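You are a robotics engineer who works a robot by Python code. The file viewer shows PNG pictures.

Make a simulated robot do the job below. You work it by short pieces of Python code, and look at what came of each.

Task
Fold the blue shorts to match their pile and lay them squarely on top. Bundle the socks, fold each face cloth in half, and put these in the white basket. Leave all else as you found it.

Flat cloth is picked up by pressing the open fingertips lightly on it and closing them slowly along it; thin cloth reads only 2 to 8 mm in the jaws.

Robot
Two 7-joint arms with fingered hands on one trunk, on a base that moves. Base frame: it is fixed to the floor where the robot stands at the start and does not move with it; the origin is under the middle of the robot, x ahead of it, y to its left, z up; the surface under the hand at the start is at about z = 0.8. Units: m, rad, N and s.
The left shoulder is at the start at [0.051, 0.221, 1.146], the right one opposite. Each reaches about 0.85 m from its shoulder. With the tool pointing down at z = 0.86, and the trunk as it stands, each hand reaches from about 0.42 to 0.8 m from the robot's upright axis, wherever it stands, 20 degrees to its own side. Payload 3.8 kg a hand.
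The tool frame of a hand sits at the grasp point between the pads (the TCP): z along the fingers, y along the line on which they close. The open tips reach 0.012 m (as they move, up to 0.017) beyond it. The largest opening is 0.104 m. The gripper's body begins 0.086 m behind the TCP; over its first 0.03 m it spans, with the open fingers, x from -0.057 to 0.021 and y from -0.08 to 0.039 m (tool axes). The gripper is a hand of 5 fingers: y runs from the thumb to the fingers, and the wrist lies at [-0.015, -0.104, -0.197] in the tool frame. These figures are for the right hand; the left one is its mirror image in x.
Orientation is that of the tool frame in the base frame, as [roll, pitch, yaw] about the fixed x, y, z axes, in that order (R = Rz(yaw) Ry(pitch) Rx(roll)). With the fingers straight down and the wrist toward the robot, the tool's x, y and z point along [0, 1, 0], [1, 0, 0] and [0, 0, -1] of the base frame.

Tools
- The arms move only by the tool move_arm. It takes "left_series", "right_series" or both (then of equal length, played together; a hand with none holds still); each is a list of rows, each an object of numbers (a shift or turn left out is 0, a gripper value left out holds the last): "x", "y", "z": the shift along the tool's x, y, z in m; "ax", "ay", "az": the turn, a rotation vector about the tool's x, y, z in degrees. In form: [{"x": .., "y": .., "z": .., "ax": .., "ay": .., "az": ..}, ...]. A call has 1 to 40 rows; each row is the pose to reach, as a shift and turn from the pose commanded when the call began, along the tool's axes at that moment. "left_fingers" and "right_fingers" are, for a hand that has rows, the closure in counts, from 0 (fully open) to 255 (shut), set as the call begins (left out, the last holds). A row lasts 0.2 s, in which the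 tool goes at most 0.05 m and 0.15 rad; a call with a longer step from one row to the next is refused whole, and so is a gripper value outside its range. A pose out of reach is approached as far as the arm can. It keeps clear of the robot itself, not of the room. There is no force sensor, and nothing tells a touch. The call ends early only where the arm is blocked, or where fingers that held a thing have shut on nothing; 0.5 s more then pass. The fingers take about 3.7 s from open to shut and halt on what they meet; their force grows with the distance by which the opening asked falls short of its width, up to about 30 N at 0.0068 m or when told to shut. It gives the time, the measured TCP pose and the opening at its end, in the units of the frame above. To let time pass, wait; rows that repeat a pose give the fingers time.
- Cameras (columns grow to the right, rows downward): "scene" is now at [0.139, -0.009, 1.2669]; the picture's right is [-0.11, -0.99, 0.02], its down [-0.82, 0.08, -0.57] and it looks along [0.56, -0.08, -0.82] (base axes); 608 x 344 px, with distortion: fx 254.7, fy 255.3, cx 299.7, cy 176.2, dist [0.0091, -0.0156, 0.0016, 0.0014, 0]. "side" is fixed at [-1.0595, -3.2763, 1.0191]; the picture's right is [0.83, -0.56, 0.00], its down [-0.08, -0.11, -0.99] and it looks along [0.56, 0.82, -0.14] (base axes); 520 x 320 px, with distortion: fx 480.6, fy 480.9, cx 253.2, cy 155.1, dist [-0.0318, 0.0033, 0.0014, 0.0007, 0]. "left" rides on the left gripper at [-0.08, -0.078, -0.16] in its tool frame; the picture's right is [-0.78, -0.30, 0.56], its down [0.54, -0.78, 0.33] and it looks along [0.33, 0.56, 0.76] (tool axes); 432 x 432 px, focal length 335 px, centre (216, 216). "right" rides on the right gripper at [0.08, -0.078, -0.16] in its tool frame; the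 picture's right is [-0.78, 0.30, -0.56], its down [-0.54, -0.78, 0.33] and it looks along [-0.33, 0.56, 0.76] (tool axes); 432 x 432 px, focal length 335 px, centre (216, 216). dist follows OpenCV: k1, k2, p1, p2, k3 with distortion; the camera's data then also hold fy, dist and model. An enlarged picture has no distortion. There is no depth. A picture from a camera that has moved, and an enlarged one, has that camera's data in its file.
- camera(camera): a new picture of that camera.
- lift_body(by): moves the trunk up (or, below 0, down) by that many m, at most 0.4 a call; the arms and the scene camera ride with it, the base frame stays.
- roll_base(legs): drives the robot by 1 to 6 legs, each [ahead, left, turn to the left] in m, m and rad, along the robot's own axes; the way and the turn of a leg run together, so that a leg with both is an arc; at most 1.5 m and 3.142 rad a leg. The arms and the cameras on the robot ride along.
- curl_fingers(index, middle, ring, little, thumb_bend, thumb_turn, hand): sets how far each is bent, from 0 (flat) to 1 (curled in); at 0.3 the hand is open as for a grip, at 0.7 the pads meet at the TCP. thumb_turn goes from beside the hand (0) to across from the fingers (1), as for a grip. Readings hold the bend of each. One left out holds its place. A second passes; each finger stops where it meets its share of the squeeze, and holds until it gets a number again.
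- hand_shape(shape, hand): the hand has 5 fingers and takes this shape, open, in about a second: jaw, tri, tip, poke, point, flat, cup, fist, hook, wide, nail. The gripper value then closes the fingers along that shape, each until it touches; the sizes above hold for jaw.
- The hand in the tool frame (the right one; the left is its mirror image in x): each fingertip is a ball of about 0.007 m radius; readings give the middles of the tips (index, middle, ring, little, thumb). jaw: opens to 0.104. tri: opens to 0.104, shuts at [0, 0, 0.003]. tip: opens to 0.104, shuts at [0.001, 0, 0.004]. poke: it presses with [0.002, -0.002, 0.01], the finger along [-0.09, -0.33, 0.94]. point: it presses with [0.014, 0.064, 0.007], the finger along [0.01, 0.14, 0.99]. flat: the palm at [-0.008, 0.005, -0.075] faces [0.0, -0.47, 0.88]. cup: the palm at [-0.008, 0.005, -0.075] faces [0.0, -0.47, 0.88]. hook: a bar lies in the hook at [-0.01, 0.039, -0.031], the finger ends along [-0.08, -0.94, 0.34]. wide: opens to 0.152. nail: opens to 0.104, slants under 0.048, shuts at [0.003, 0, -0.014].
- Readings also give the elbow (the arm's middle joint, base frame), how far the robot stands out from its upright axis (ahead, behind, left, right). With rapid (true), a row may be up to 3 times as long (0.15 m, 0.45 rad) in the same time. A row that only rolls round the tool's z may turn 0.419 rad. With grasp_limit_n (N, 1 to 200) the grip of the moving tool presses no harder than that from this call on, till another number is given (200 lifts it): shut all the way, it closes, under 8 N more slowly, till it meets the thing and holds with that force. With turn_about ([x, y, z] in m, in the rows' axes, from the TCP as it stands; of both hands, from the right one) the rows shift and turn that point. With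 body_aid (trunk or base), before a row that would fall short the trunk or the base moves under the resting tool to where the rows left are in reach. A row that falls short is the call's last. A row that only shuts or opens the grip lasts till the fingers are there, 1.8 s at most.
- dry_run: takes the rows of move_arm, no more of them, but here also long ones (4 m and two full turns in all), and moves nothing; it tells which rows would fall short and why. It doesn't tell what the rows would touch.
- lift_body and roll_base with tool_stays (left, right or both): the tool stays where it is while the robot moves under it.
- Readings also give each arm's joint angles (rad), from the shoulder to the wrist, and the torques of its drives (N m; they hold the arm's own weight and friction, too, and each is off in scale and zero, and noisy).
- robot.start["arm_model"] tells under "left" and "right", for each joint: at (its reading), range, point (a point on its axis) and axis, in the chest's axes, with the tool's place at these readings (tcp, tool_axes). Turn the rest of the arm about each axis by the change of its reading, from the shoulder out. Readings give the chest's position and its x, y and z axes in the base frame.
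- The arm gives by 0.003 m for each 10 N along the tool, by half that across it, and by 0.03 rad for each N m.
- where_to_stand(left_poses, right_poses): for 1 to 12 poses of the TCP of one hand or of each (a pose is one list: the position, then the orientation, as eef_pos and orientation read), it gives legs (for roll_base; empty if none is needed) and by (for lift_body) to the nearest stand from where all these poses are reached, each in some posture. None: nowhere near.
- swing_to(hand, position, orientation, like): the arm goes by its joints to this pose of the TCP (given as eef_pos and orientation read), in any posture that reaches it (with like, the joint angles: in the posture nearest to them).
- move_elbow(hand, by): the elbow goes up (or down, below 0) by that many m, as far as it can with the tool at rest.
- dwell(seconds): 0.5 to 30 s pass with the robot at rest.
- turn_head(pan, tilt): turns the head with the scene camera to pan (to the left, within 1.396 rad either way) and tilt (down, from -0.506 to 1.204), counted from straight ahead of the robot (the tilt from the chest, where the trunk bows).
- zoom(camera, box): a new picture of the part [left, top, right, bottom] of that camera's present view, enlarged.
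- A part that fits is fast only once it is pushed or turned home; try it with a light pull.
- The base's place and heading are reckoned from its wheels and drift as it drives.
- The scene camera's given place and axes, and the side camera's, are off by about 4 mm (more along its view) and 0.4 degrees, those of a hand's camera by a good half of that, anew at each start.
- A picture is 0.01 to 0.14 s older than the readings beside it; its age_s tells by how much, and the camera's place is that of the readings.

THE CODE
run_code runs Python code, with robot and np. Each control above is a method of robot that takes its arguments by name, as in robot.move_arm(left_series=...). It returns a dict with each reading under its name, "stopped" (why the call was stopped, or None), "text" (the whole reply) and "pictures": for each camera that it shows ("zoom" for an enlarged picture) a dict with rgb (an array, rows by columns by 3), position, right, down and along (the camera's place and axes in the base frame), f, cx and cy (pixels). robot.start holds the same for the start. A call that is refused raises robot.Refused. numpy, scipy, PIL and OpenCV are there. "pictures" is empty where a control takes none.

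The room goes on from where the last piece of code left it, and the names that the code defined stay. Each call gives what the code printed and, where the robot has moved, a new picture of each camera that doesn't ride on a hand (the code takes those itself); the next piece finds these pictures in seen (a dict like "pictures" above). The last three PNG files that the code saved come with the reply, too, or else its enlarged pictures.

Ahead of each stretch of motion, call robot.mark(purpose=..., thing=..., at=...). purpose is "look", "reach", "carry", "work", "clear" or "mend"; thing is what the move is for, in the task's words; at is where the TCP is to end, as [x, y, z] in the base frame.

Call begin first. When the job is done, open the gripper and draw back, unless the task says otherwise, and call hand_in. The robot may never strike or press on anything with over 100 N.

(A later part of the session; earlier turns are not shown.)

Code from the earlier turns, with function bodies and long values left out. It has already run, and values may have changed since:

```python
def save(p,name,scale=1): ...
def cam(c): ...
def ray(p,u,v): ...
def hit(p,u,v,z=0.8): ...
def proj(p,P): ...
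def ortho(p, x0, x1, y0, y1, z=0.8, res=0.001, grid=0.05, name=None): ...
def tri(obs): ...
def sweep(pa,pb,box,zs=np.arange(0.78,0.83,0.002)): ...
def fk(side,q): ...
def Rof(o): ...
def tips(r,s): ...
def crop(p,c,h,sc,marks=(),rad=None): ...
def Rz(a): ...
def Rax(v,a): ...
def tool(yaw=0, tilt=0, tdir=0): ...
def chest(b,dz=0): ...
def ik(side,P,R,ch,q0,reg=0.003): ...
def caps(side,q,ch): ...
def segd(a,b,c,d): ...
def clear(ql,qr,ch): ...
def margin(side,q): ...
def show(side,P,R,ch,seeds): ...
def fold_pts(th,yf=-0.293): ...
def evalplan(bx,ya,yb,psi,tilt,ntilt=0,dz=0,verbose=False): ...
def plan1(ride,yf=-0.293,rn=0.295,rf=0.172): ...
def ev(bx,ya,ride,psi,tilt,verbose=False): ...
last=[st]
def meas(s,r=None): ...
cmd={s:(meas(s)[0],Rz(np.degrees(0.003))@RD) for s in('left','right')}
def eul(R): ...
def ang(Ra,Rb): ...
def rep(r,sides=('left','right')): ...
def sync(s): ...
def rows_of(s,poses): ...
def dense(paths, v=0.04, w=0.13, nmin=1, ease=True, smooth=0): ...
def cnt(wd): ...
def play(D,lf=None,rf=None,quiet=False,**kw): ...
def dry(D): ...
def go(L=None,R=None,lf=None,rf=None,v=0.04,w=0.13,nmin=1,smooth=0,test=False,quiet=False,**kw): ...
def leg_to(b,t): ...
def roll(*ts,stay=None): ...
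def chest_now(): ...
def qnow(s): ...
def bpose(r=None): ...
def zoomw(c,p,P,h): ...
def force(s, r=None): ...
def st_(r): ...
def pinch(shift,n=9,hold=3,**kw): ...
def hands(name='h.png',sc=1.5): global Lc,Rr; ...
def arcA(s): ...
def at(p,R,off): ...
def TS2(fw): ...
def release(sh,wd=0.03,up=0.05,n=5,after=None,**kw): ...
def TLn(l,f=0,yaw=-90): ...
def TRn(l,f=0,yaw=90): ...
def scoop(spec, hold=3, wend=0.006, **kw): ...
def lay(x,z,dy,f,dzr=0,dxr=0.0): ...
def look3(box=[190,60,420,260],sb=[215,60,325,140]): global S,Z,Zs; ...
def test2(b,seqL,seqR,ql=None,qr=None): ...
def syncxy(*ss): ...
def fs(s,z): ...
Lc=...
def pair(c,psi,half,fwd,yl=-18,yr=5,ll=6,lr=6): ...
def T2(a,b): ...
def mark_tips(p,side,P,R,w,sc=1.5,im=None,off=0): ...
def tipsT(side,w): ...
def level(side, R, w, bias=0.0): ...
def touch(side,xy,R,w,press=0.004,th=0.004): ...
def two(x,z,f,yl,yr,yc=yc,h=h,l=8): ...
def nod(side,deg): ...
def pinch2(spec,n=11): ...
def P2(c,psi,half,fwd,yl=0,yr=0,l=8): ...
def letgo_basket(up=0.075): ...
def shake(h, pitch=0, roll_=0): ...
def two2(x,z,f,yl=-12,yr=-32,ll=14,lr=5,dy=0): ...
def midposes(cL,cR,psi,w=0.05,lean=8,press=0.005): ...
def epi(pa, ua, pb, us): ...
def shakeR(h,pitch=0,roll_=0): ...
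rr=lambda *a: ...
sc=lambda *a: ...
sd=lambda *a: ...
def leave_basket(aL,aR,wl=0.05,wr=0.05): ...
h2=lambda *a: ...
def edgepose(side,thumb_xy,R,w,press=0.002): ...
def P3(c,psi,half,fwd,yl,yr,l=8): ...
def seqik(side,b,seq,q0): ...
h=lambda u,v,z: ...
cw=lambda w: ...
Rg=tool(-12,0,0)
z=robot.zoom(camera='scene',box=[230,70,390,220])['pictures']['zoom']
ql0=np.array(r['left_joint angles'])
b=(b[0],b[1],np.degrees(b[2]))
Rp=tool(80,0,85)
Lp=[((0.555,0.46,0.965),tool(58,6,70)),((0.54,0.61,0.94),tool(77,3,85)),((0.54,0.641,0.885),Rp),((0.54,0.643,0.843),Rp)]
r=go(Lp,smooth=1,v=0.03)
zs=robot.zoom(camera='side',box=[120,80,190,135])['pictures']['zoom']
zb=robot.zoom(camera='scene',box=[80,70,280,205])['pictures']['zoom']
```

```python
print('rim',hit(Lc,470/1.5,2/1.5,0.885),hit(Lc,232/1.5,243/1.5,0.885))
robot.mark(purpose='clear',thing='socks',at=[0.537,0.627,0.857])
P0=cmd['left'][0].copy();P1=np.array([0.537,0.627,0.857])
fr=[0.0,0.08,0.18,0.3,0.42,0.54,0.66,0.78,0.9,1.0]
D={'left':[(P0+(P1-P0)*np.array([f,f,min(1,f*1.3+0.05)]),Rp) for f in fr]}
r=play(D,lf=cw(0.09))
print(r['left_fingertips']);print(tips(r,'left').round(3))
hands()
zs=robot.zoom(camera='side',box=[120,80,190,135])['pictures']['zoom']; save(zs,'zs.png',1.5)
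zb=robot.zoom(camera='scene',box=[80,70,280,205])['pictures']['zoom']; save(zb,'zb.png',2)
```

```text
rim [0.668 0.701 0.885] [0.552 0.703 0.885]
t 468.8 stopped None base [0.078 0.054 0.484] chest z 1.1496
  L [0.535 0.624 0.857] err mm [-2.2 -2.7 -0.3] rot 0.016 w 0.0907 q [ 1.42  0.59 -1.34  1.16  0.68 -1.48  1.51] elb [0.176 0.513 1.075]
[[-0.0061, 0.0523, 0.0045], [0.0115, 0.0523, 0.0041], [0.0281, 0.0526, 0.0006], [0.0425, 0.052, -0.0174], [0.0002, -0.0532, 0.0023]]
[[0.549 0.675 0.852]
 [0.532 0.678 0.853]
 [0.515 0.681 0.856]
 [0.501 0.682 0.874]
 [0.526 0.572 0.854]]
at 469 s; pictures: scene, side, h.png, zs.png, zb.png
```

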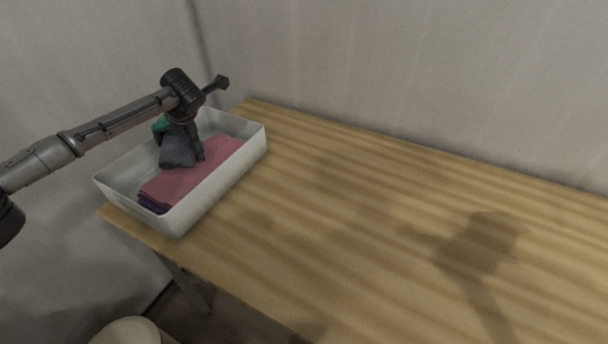

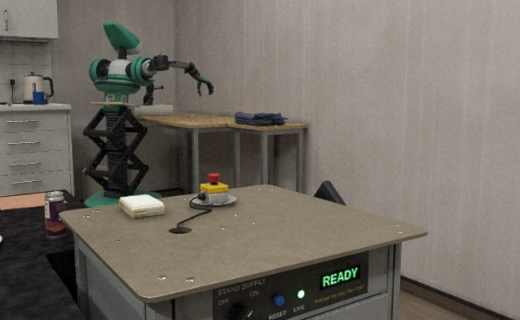

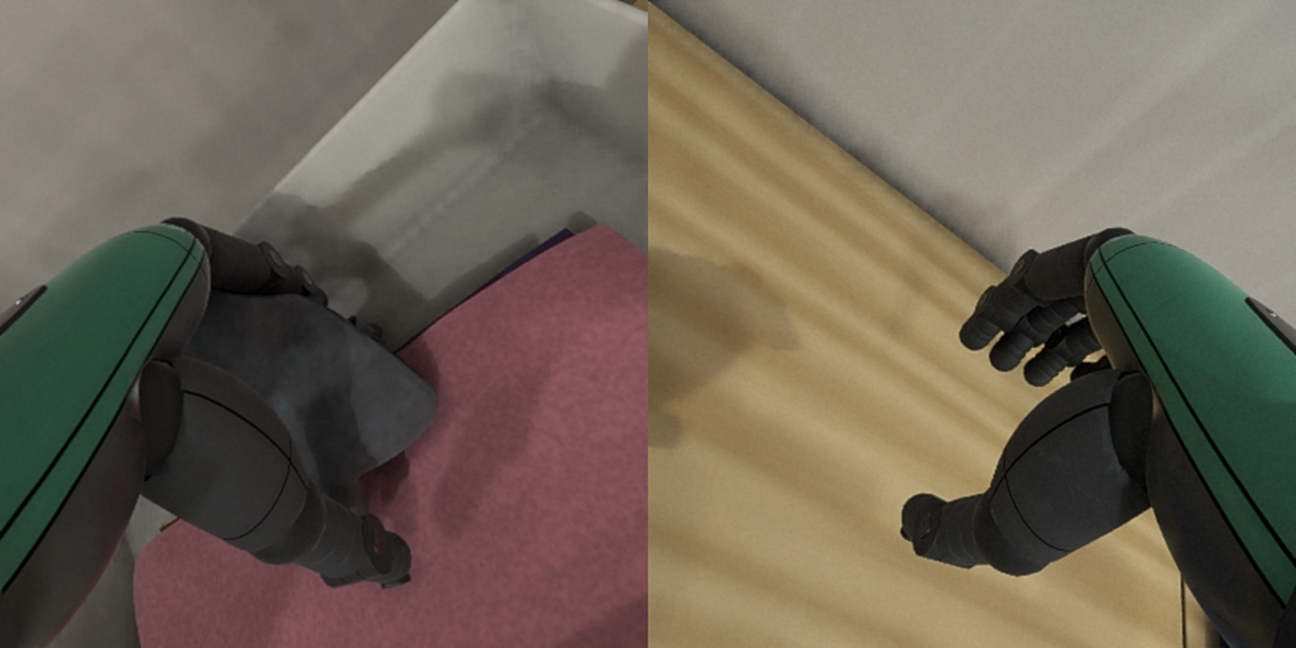

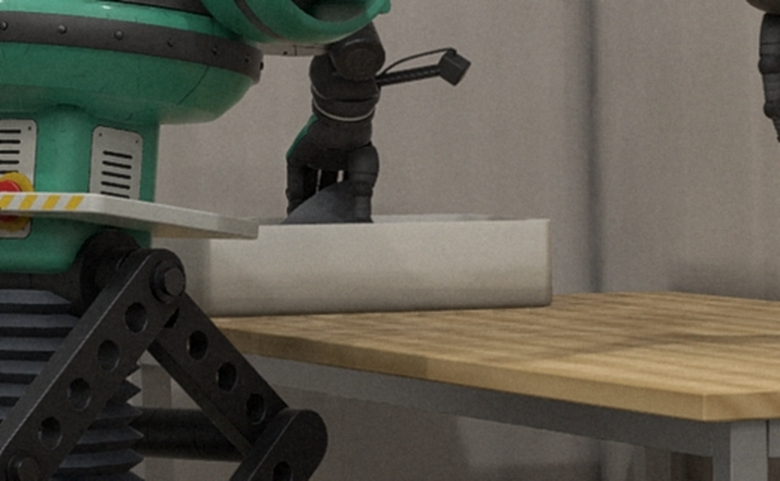

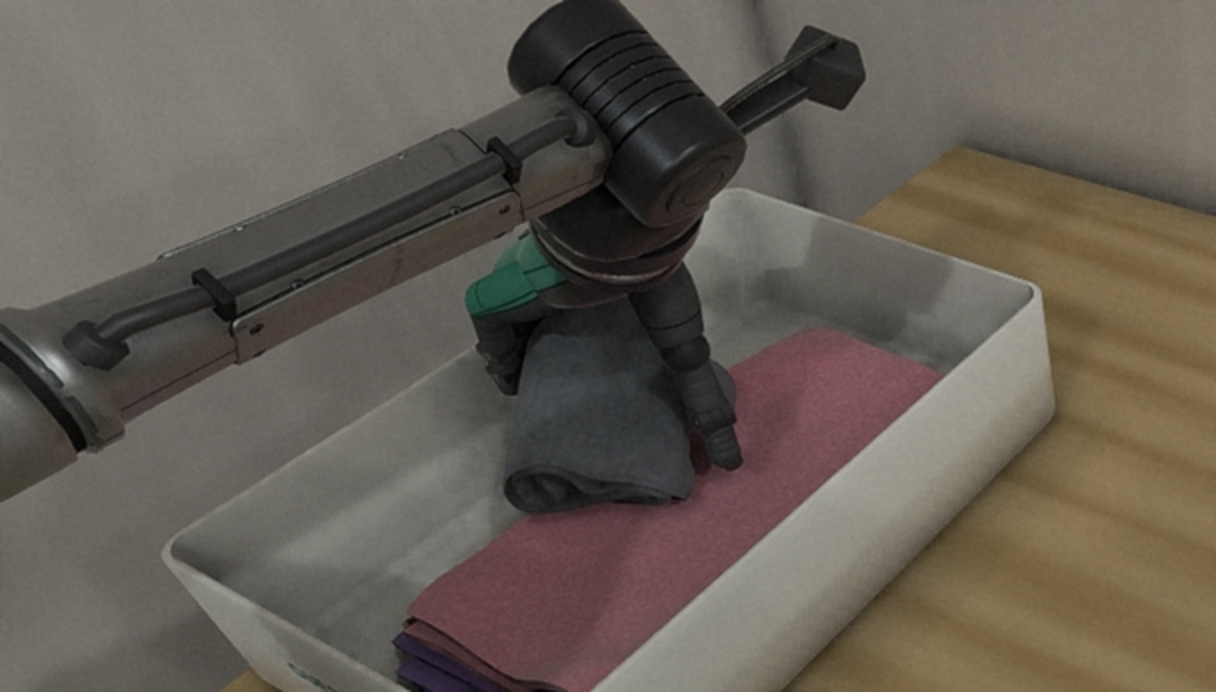

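```python
robot.mark(purpose='clear',thing='socks',at=[0.537,0.635,0.98])
r=go([((0.537,0.627,0.90),Rp),((0.537,0.635,0.935),Rp),((0.537,0.635,0.98),tool(78,3,85))],v=0.014)
hands()
zs=robot.zoom(camera='side',box=[120,80,190,135])['pictures']['zoom']; save(zs,'zs.png',1.5)
zb=robot.zoom(camera='scene',box=[80,90,280,225])['pictures']['zoom']; save(zb,'zb.png',2)
```

```text
t 471.4 stopped None base [0.078 0.054 0.484] chest z 1.1506
  L [0.536 0.632 0.98 ] err mm [-1.2 -2.8 -0.1] rot 0.012 w 0.0907 q [ 1.59  0.63 -1.28  1.23  0.71 -1.64  1.37] elb [0.174 0.523 1.123]
at 471 s; pictures: scene, side, h.png, zs.png, zb.png
```

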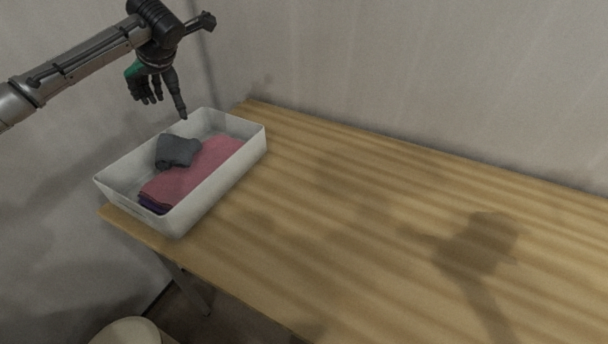

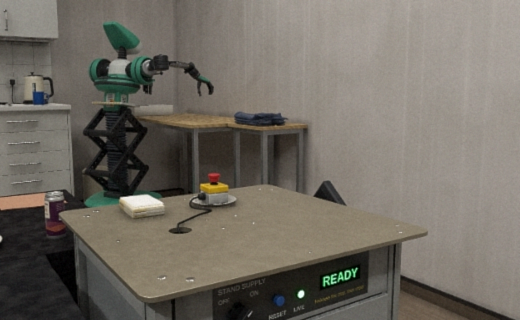

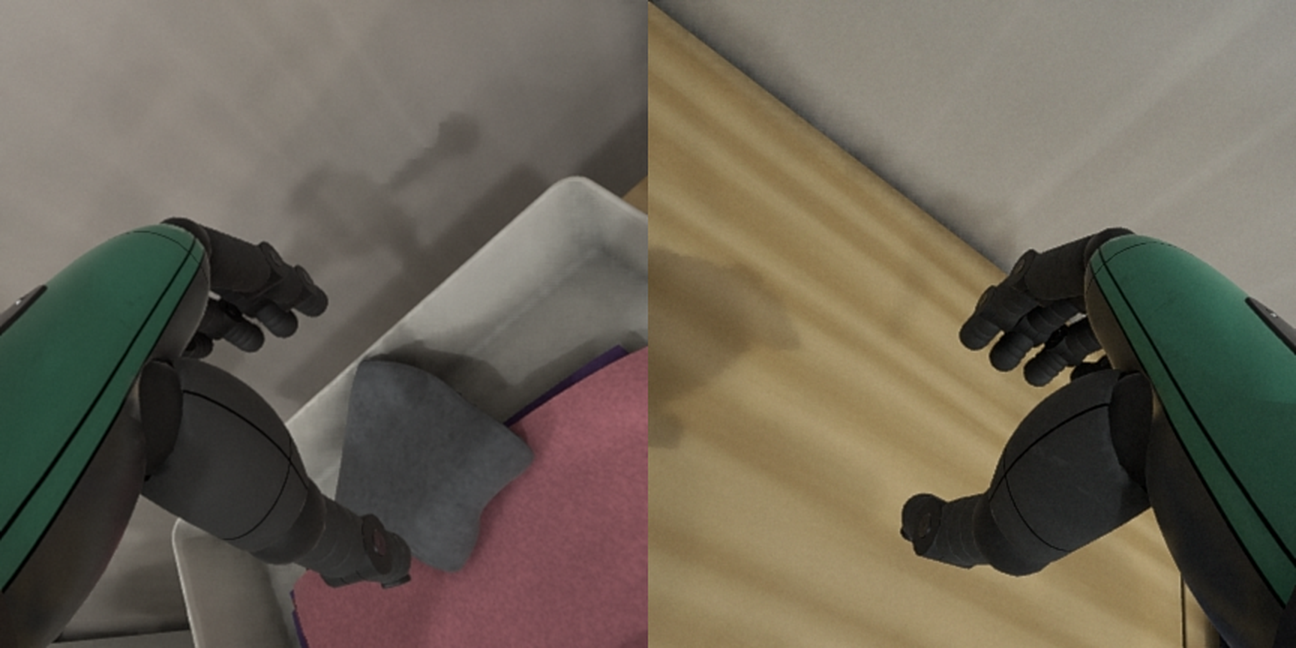

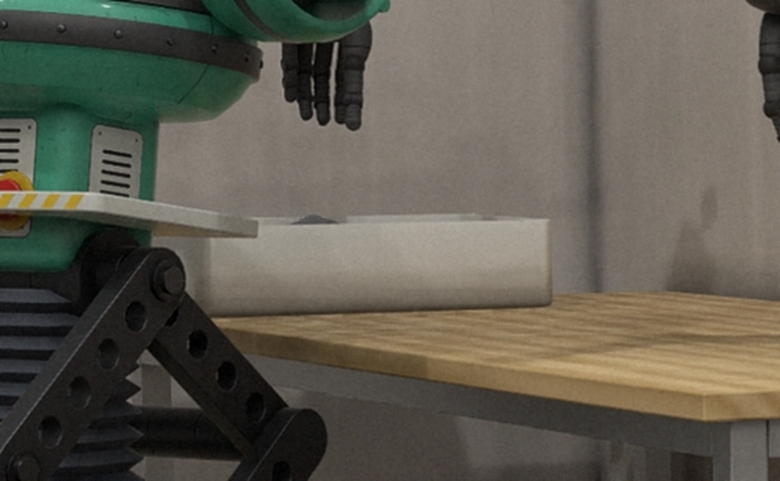

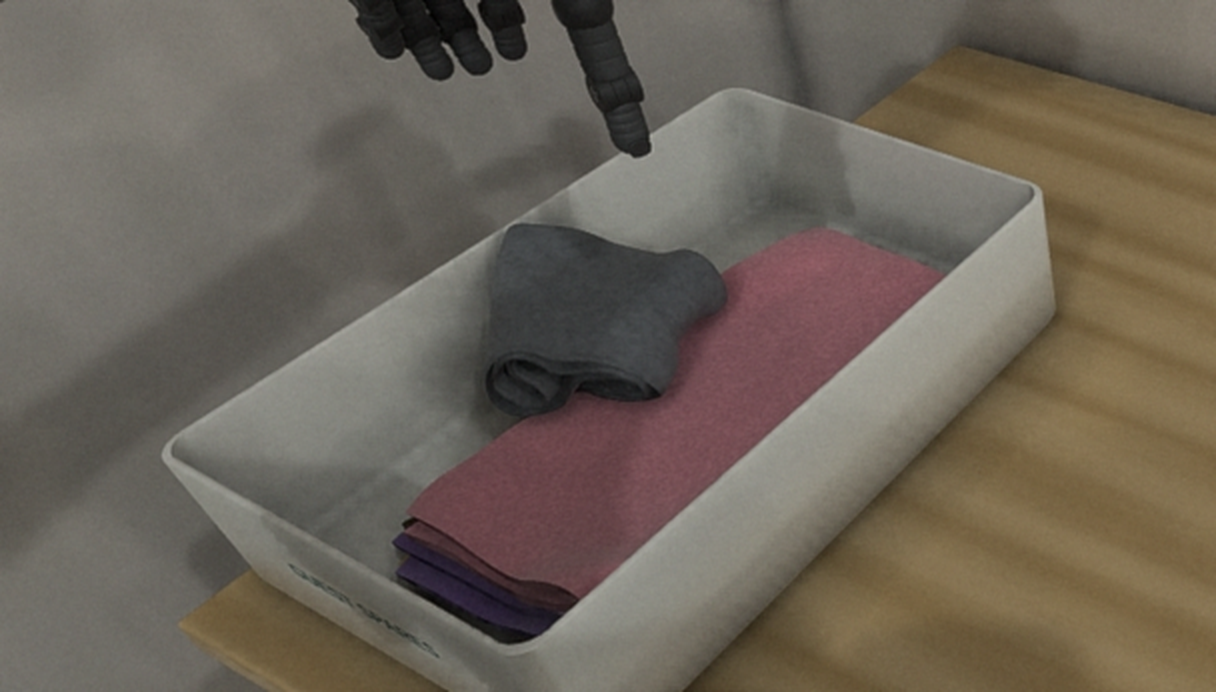

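```python
zl=robot.zoom(camera='left',box=[190,210,390,410])['pictures']['zoom']; save(zl,'zl.png',1.5)
robot.mark(purpose='clear',thing='socks',at=[0.42,0.36,1.03])
Lw=[((0.49,0.52,1.015),tool(60,8,60)),((0.43,0.38,1.03),tool(38,12,35))]
Rw=[((0.60,-0.22,1.0),tool(0,8,-10)),((0.58,-0.21,1.02),tool(2,9,-5))]
d=go(Lw,Rw,test=True,smooth=1)
if 'every row is in reach' in d['text']:
    r=go(Lw,Rw,lf=cw(0.11),rf=0,smooth=1)
hands()
zs=robot.zoom(camera='side',box=[220,95,300,145])['pictures']['zoom']; save(zs,'zs.png',1.5)
```

```text
9 rows: every row is in reach
left fingertips at the last pose, as now bent (base frame): [[0.475, 0.404, 1.038], [0.464, 0.417, 1.037], [0.454, 0.431, 1.041], [0.441, 0.44, 1.058], [0.391, 0.344, 1.017]]
right fingertips at the last pose, as now bent (base frame): [[0.618, -0.204, 1.017], [0.619, -0.221, 1.017], [0.619, -0.237, 1.021], [0.62, -0.253, 1.034], [0.544, -0.212, 1.006]]
t 474.3 stopped None base [0.078 0.054 0.484] chest z 1.1497
  L [0.431 0.376 1.03 ] err mm [ 0.8 -4.3  0.3] rot 0.009 w 0.1086 q [ 1.58  0.86 -1.24  2.35  0.8  -1.78  1.47] elb [0.112 0.552 1.126]
  R [ 0.581 -0.211  1.015] err mm [ 1.1 -0.7 -5.1] rot 0.016 w 0.096 q [ 1.59  2.35 -1.29  2.5   1.24 -0.98  0.77] elb [ 0.169 -0.404  1.176]
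at 475 s; pictures: scene, side, zl.png, h.png, zs.png
```

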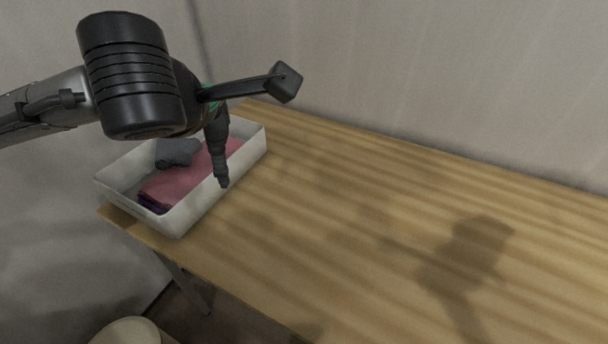

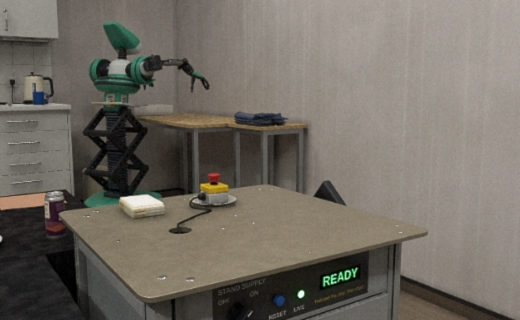

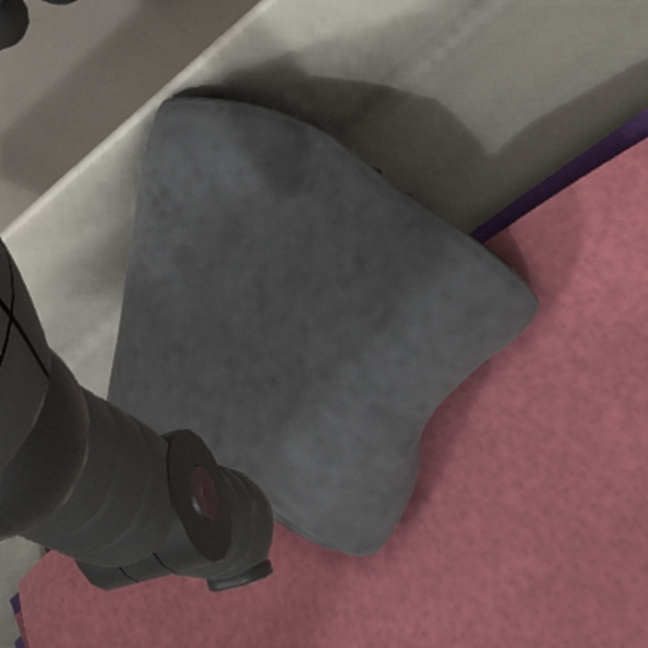

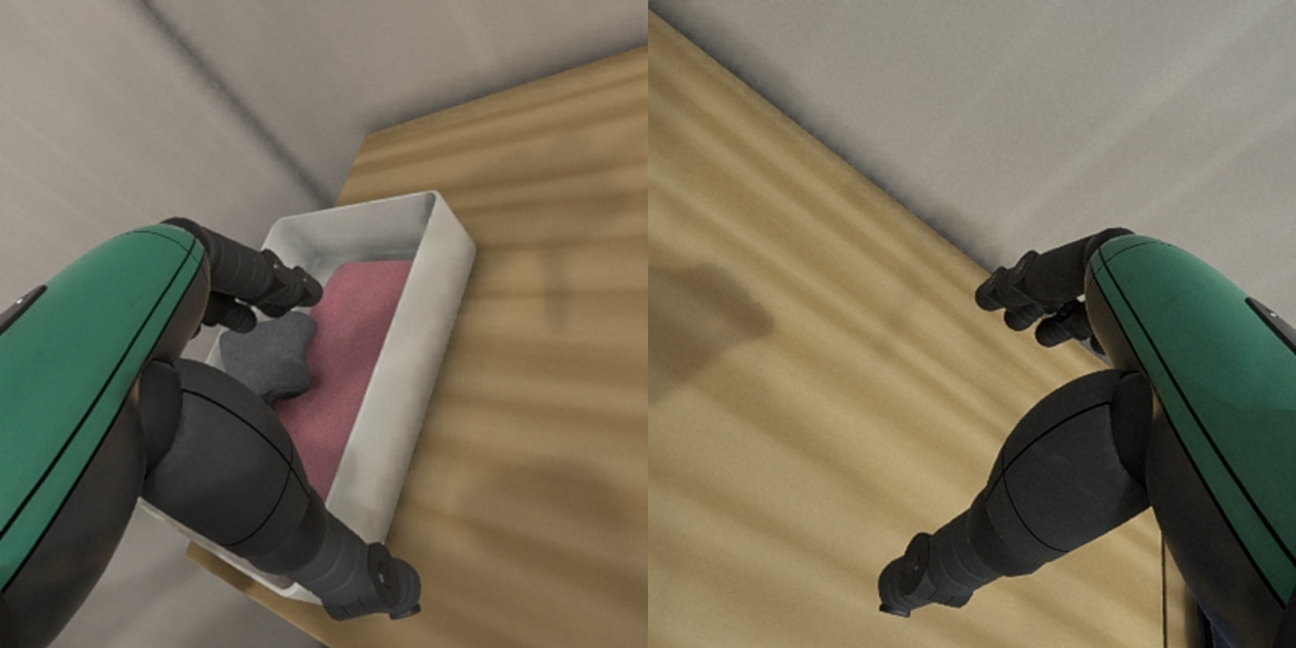

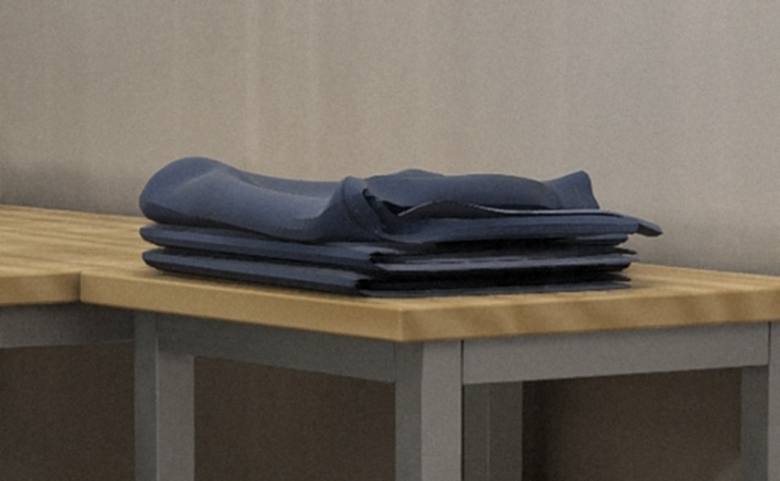

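```python
zb=robot.zoom(camera='scene',box=[80,100,280,235])['pictures']['zoom']; save(zb,'zb.png',2)
robot.mark(purpose='look',thing='blue shorts on their pile',at=[float(v) for v in cmd['right'][0]])
r=robot.turn_head(pan=-1.15,tilt=0.55);last[0]=r
p=cam('scene');save(p,'s.png',2)
print(proj(p,[[0.6,-0.6,0.85]]))
```

```text
[[357.817 173.627]]
at 479 s; pictures: scene, side, zb.png, s.png
```

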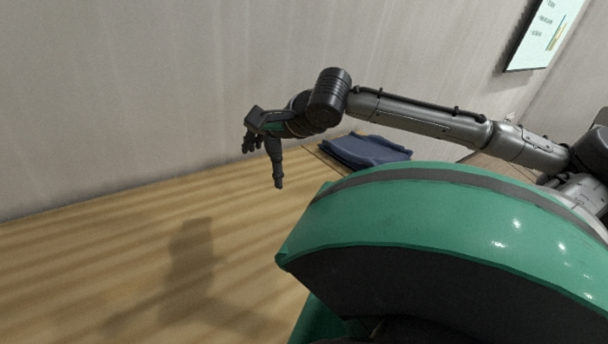

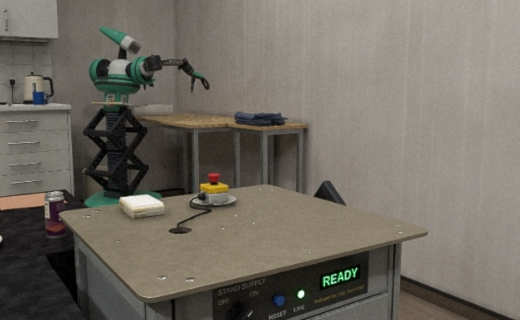

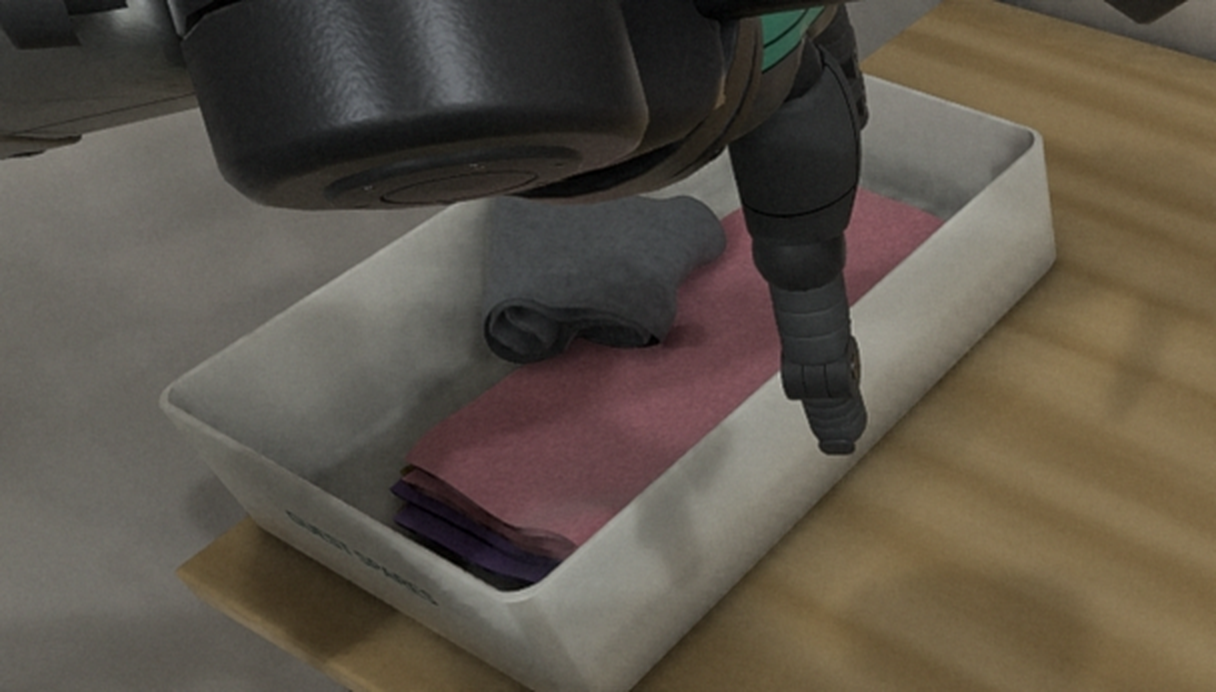

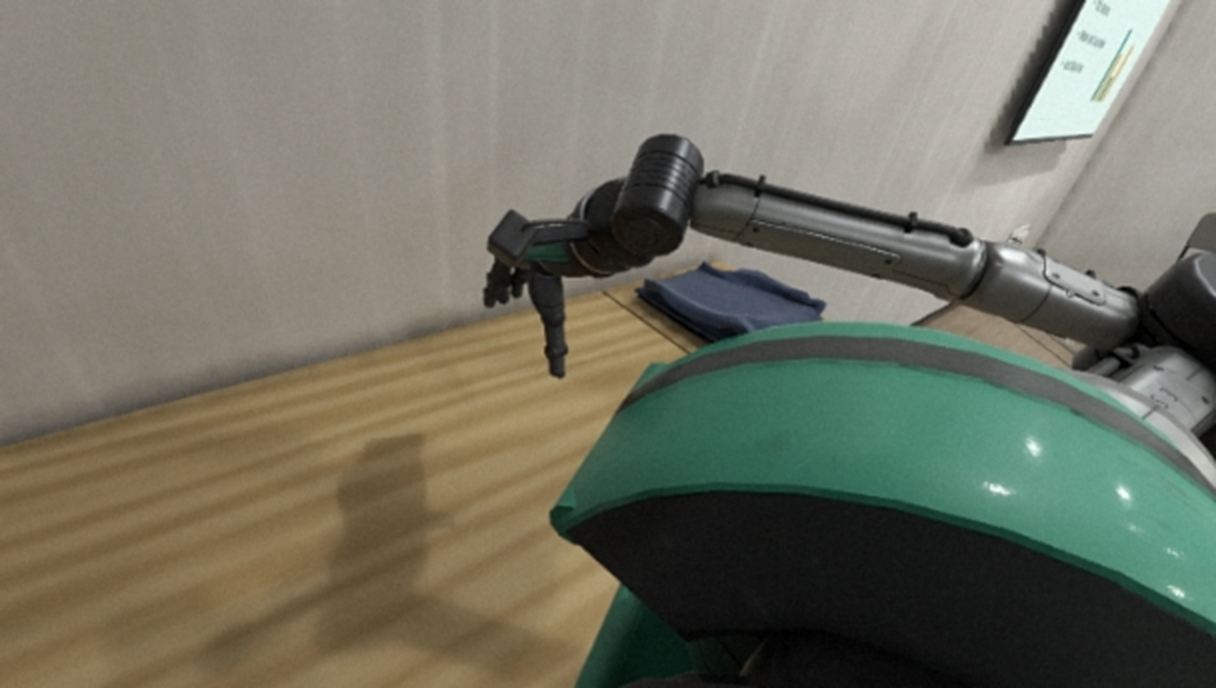

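```python
z=robot.zoom(camera='scene',box=[305,115,425,185])['pictures']['zoom']; save(z,'z.png',2)
zs=robot.zoom(camera='side',box=[120,80,190,135])['pictures']['zoom']; save(zs,'zs.png',1.5)
zl=robot.zoom(camera='left',box=[110,110,330,330])['pictures']['zoom']; save(zl,'zl.png',1.5)
print(r['left_gripper_width'],r['right_gripper_width'])
```

```text
0.1086 0.096
at 482 s; pictures: z.png, zs.png, zl.png
```

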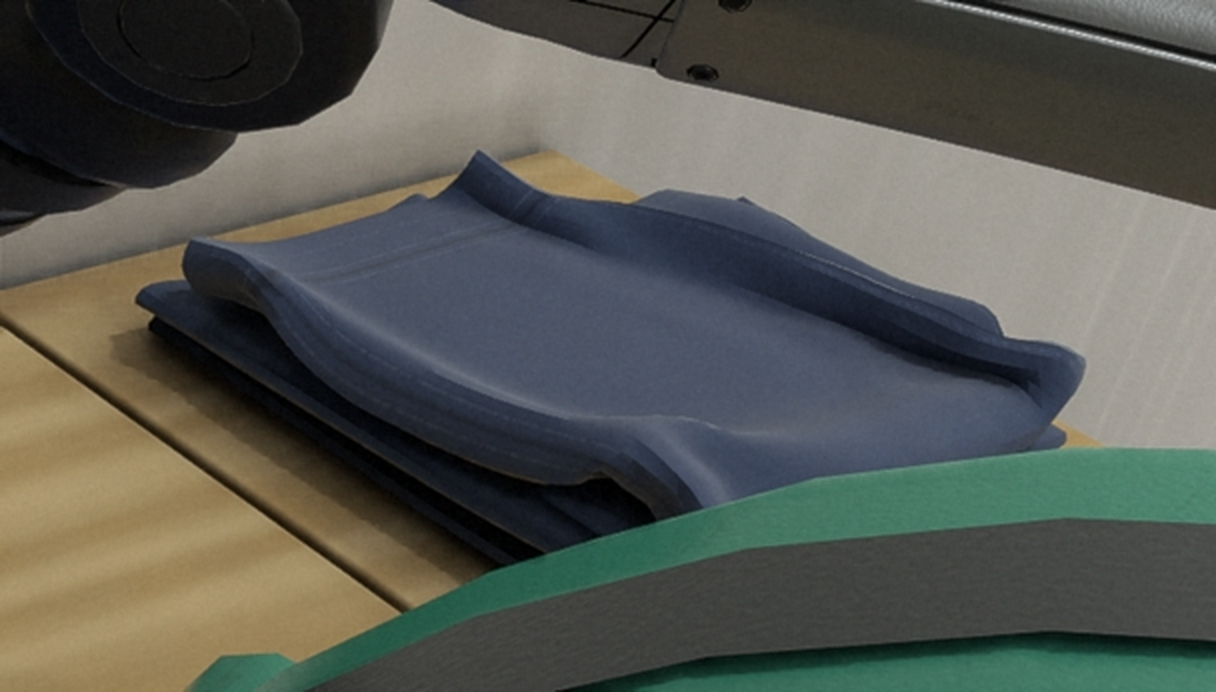

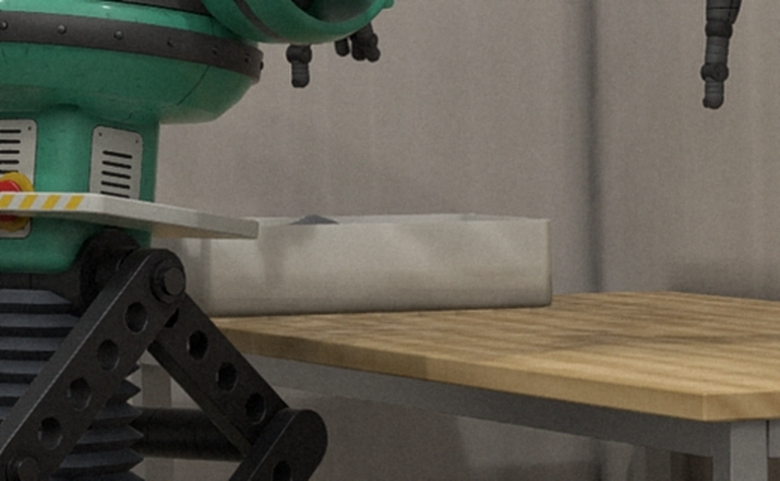

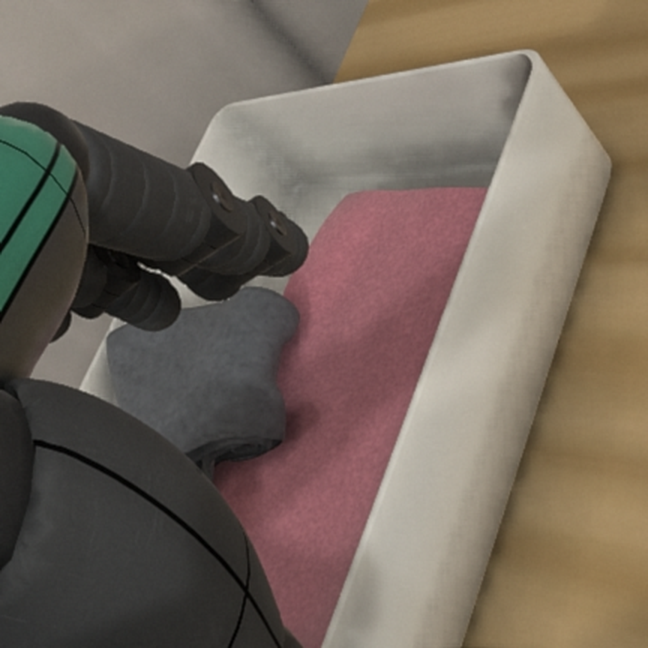

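Request:
hand_in()

```text
Handed in.
```

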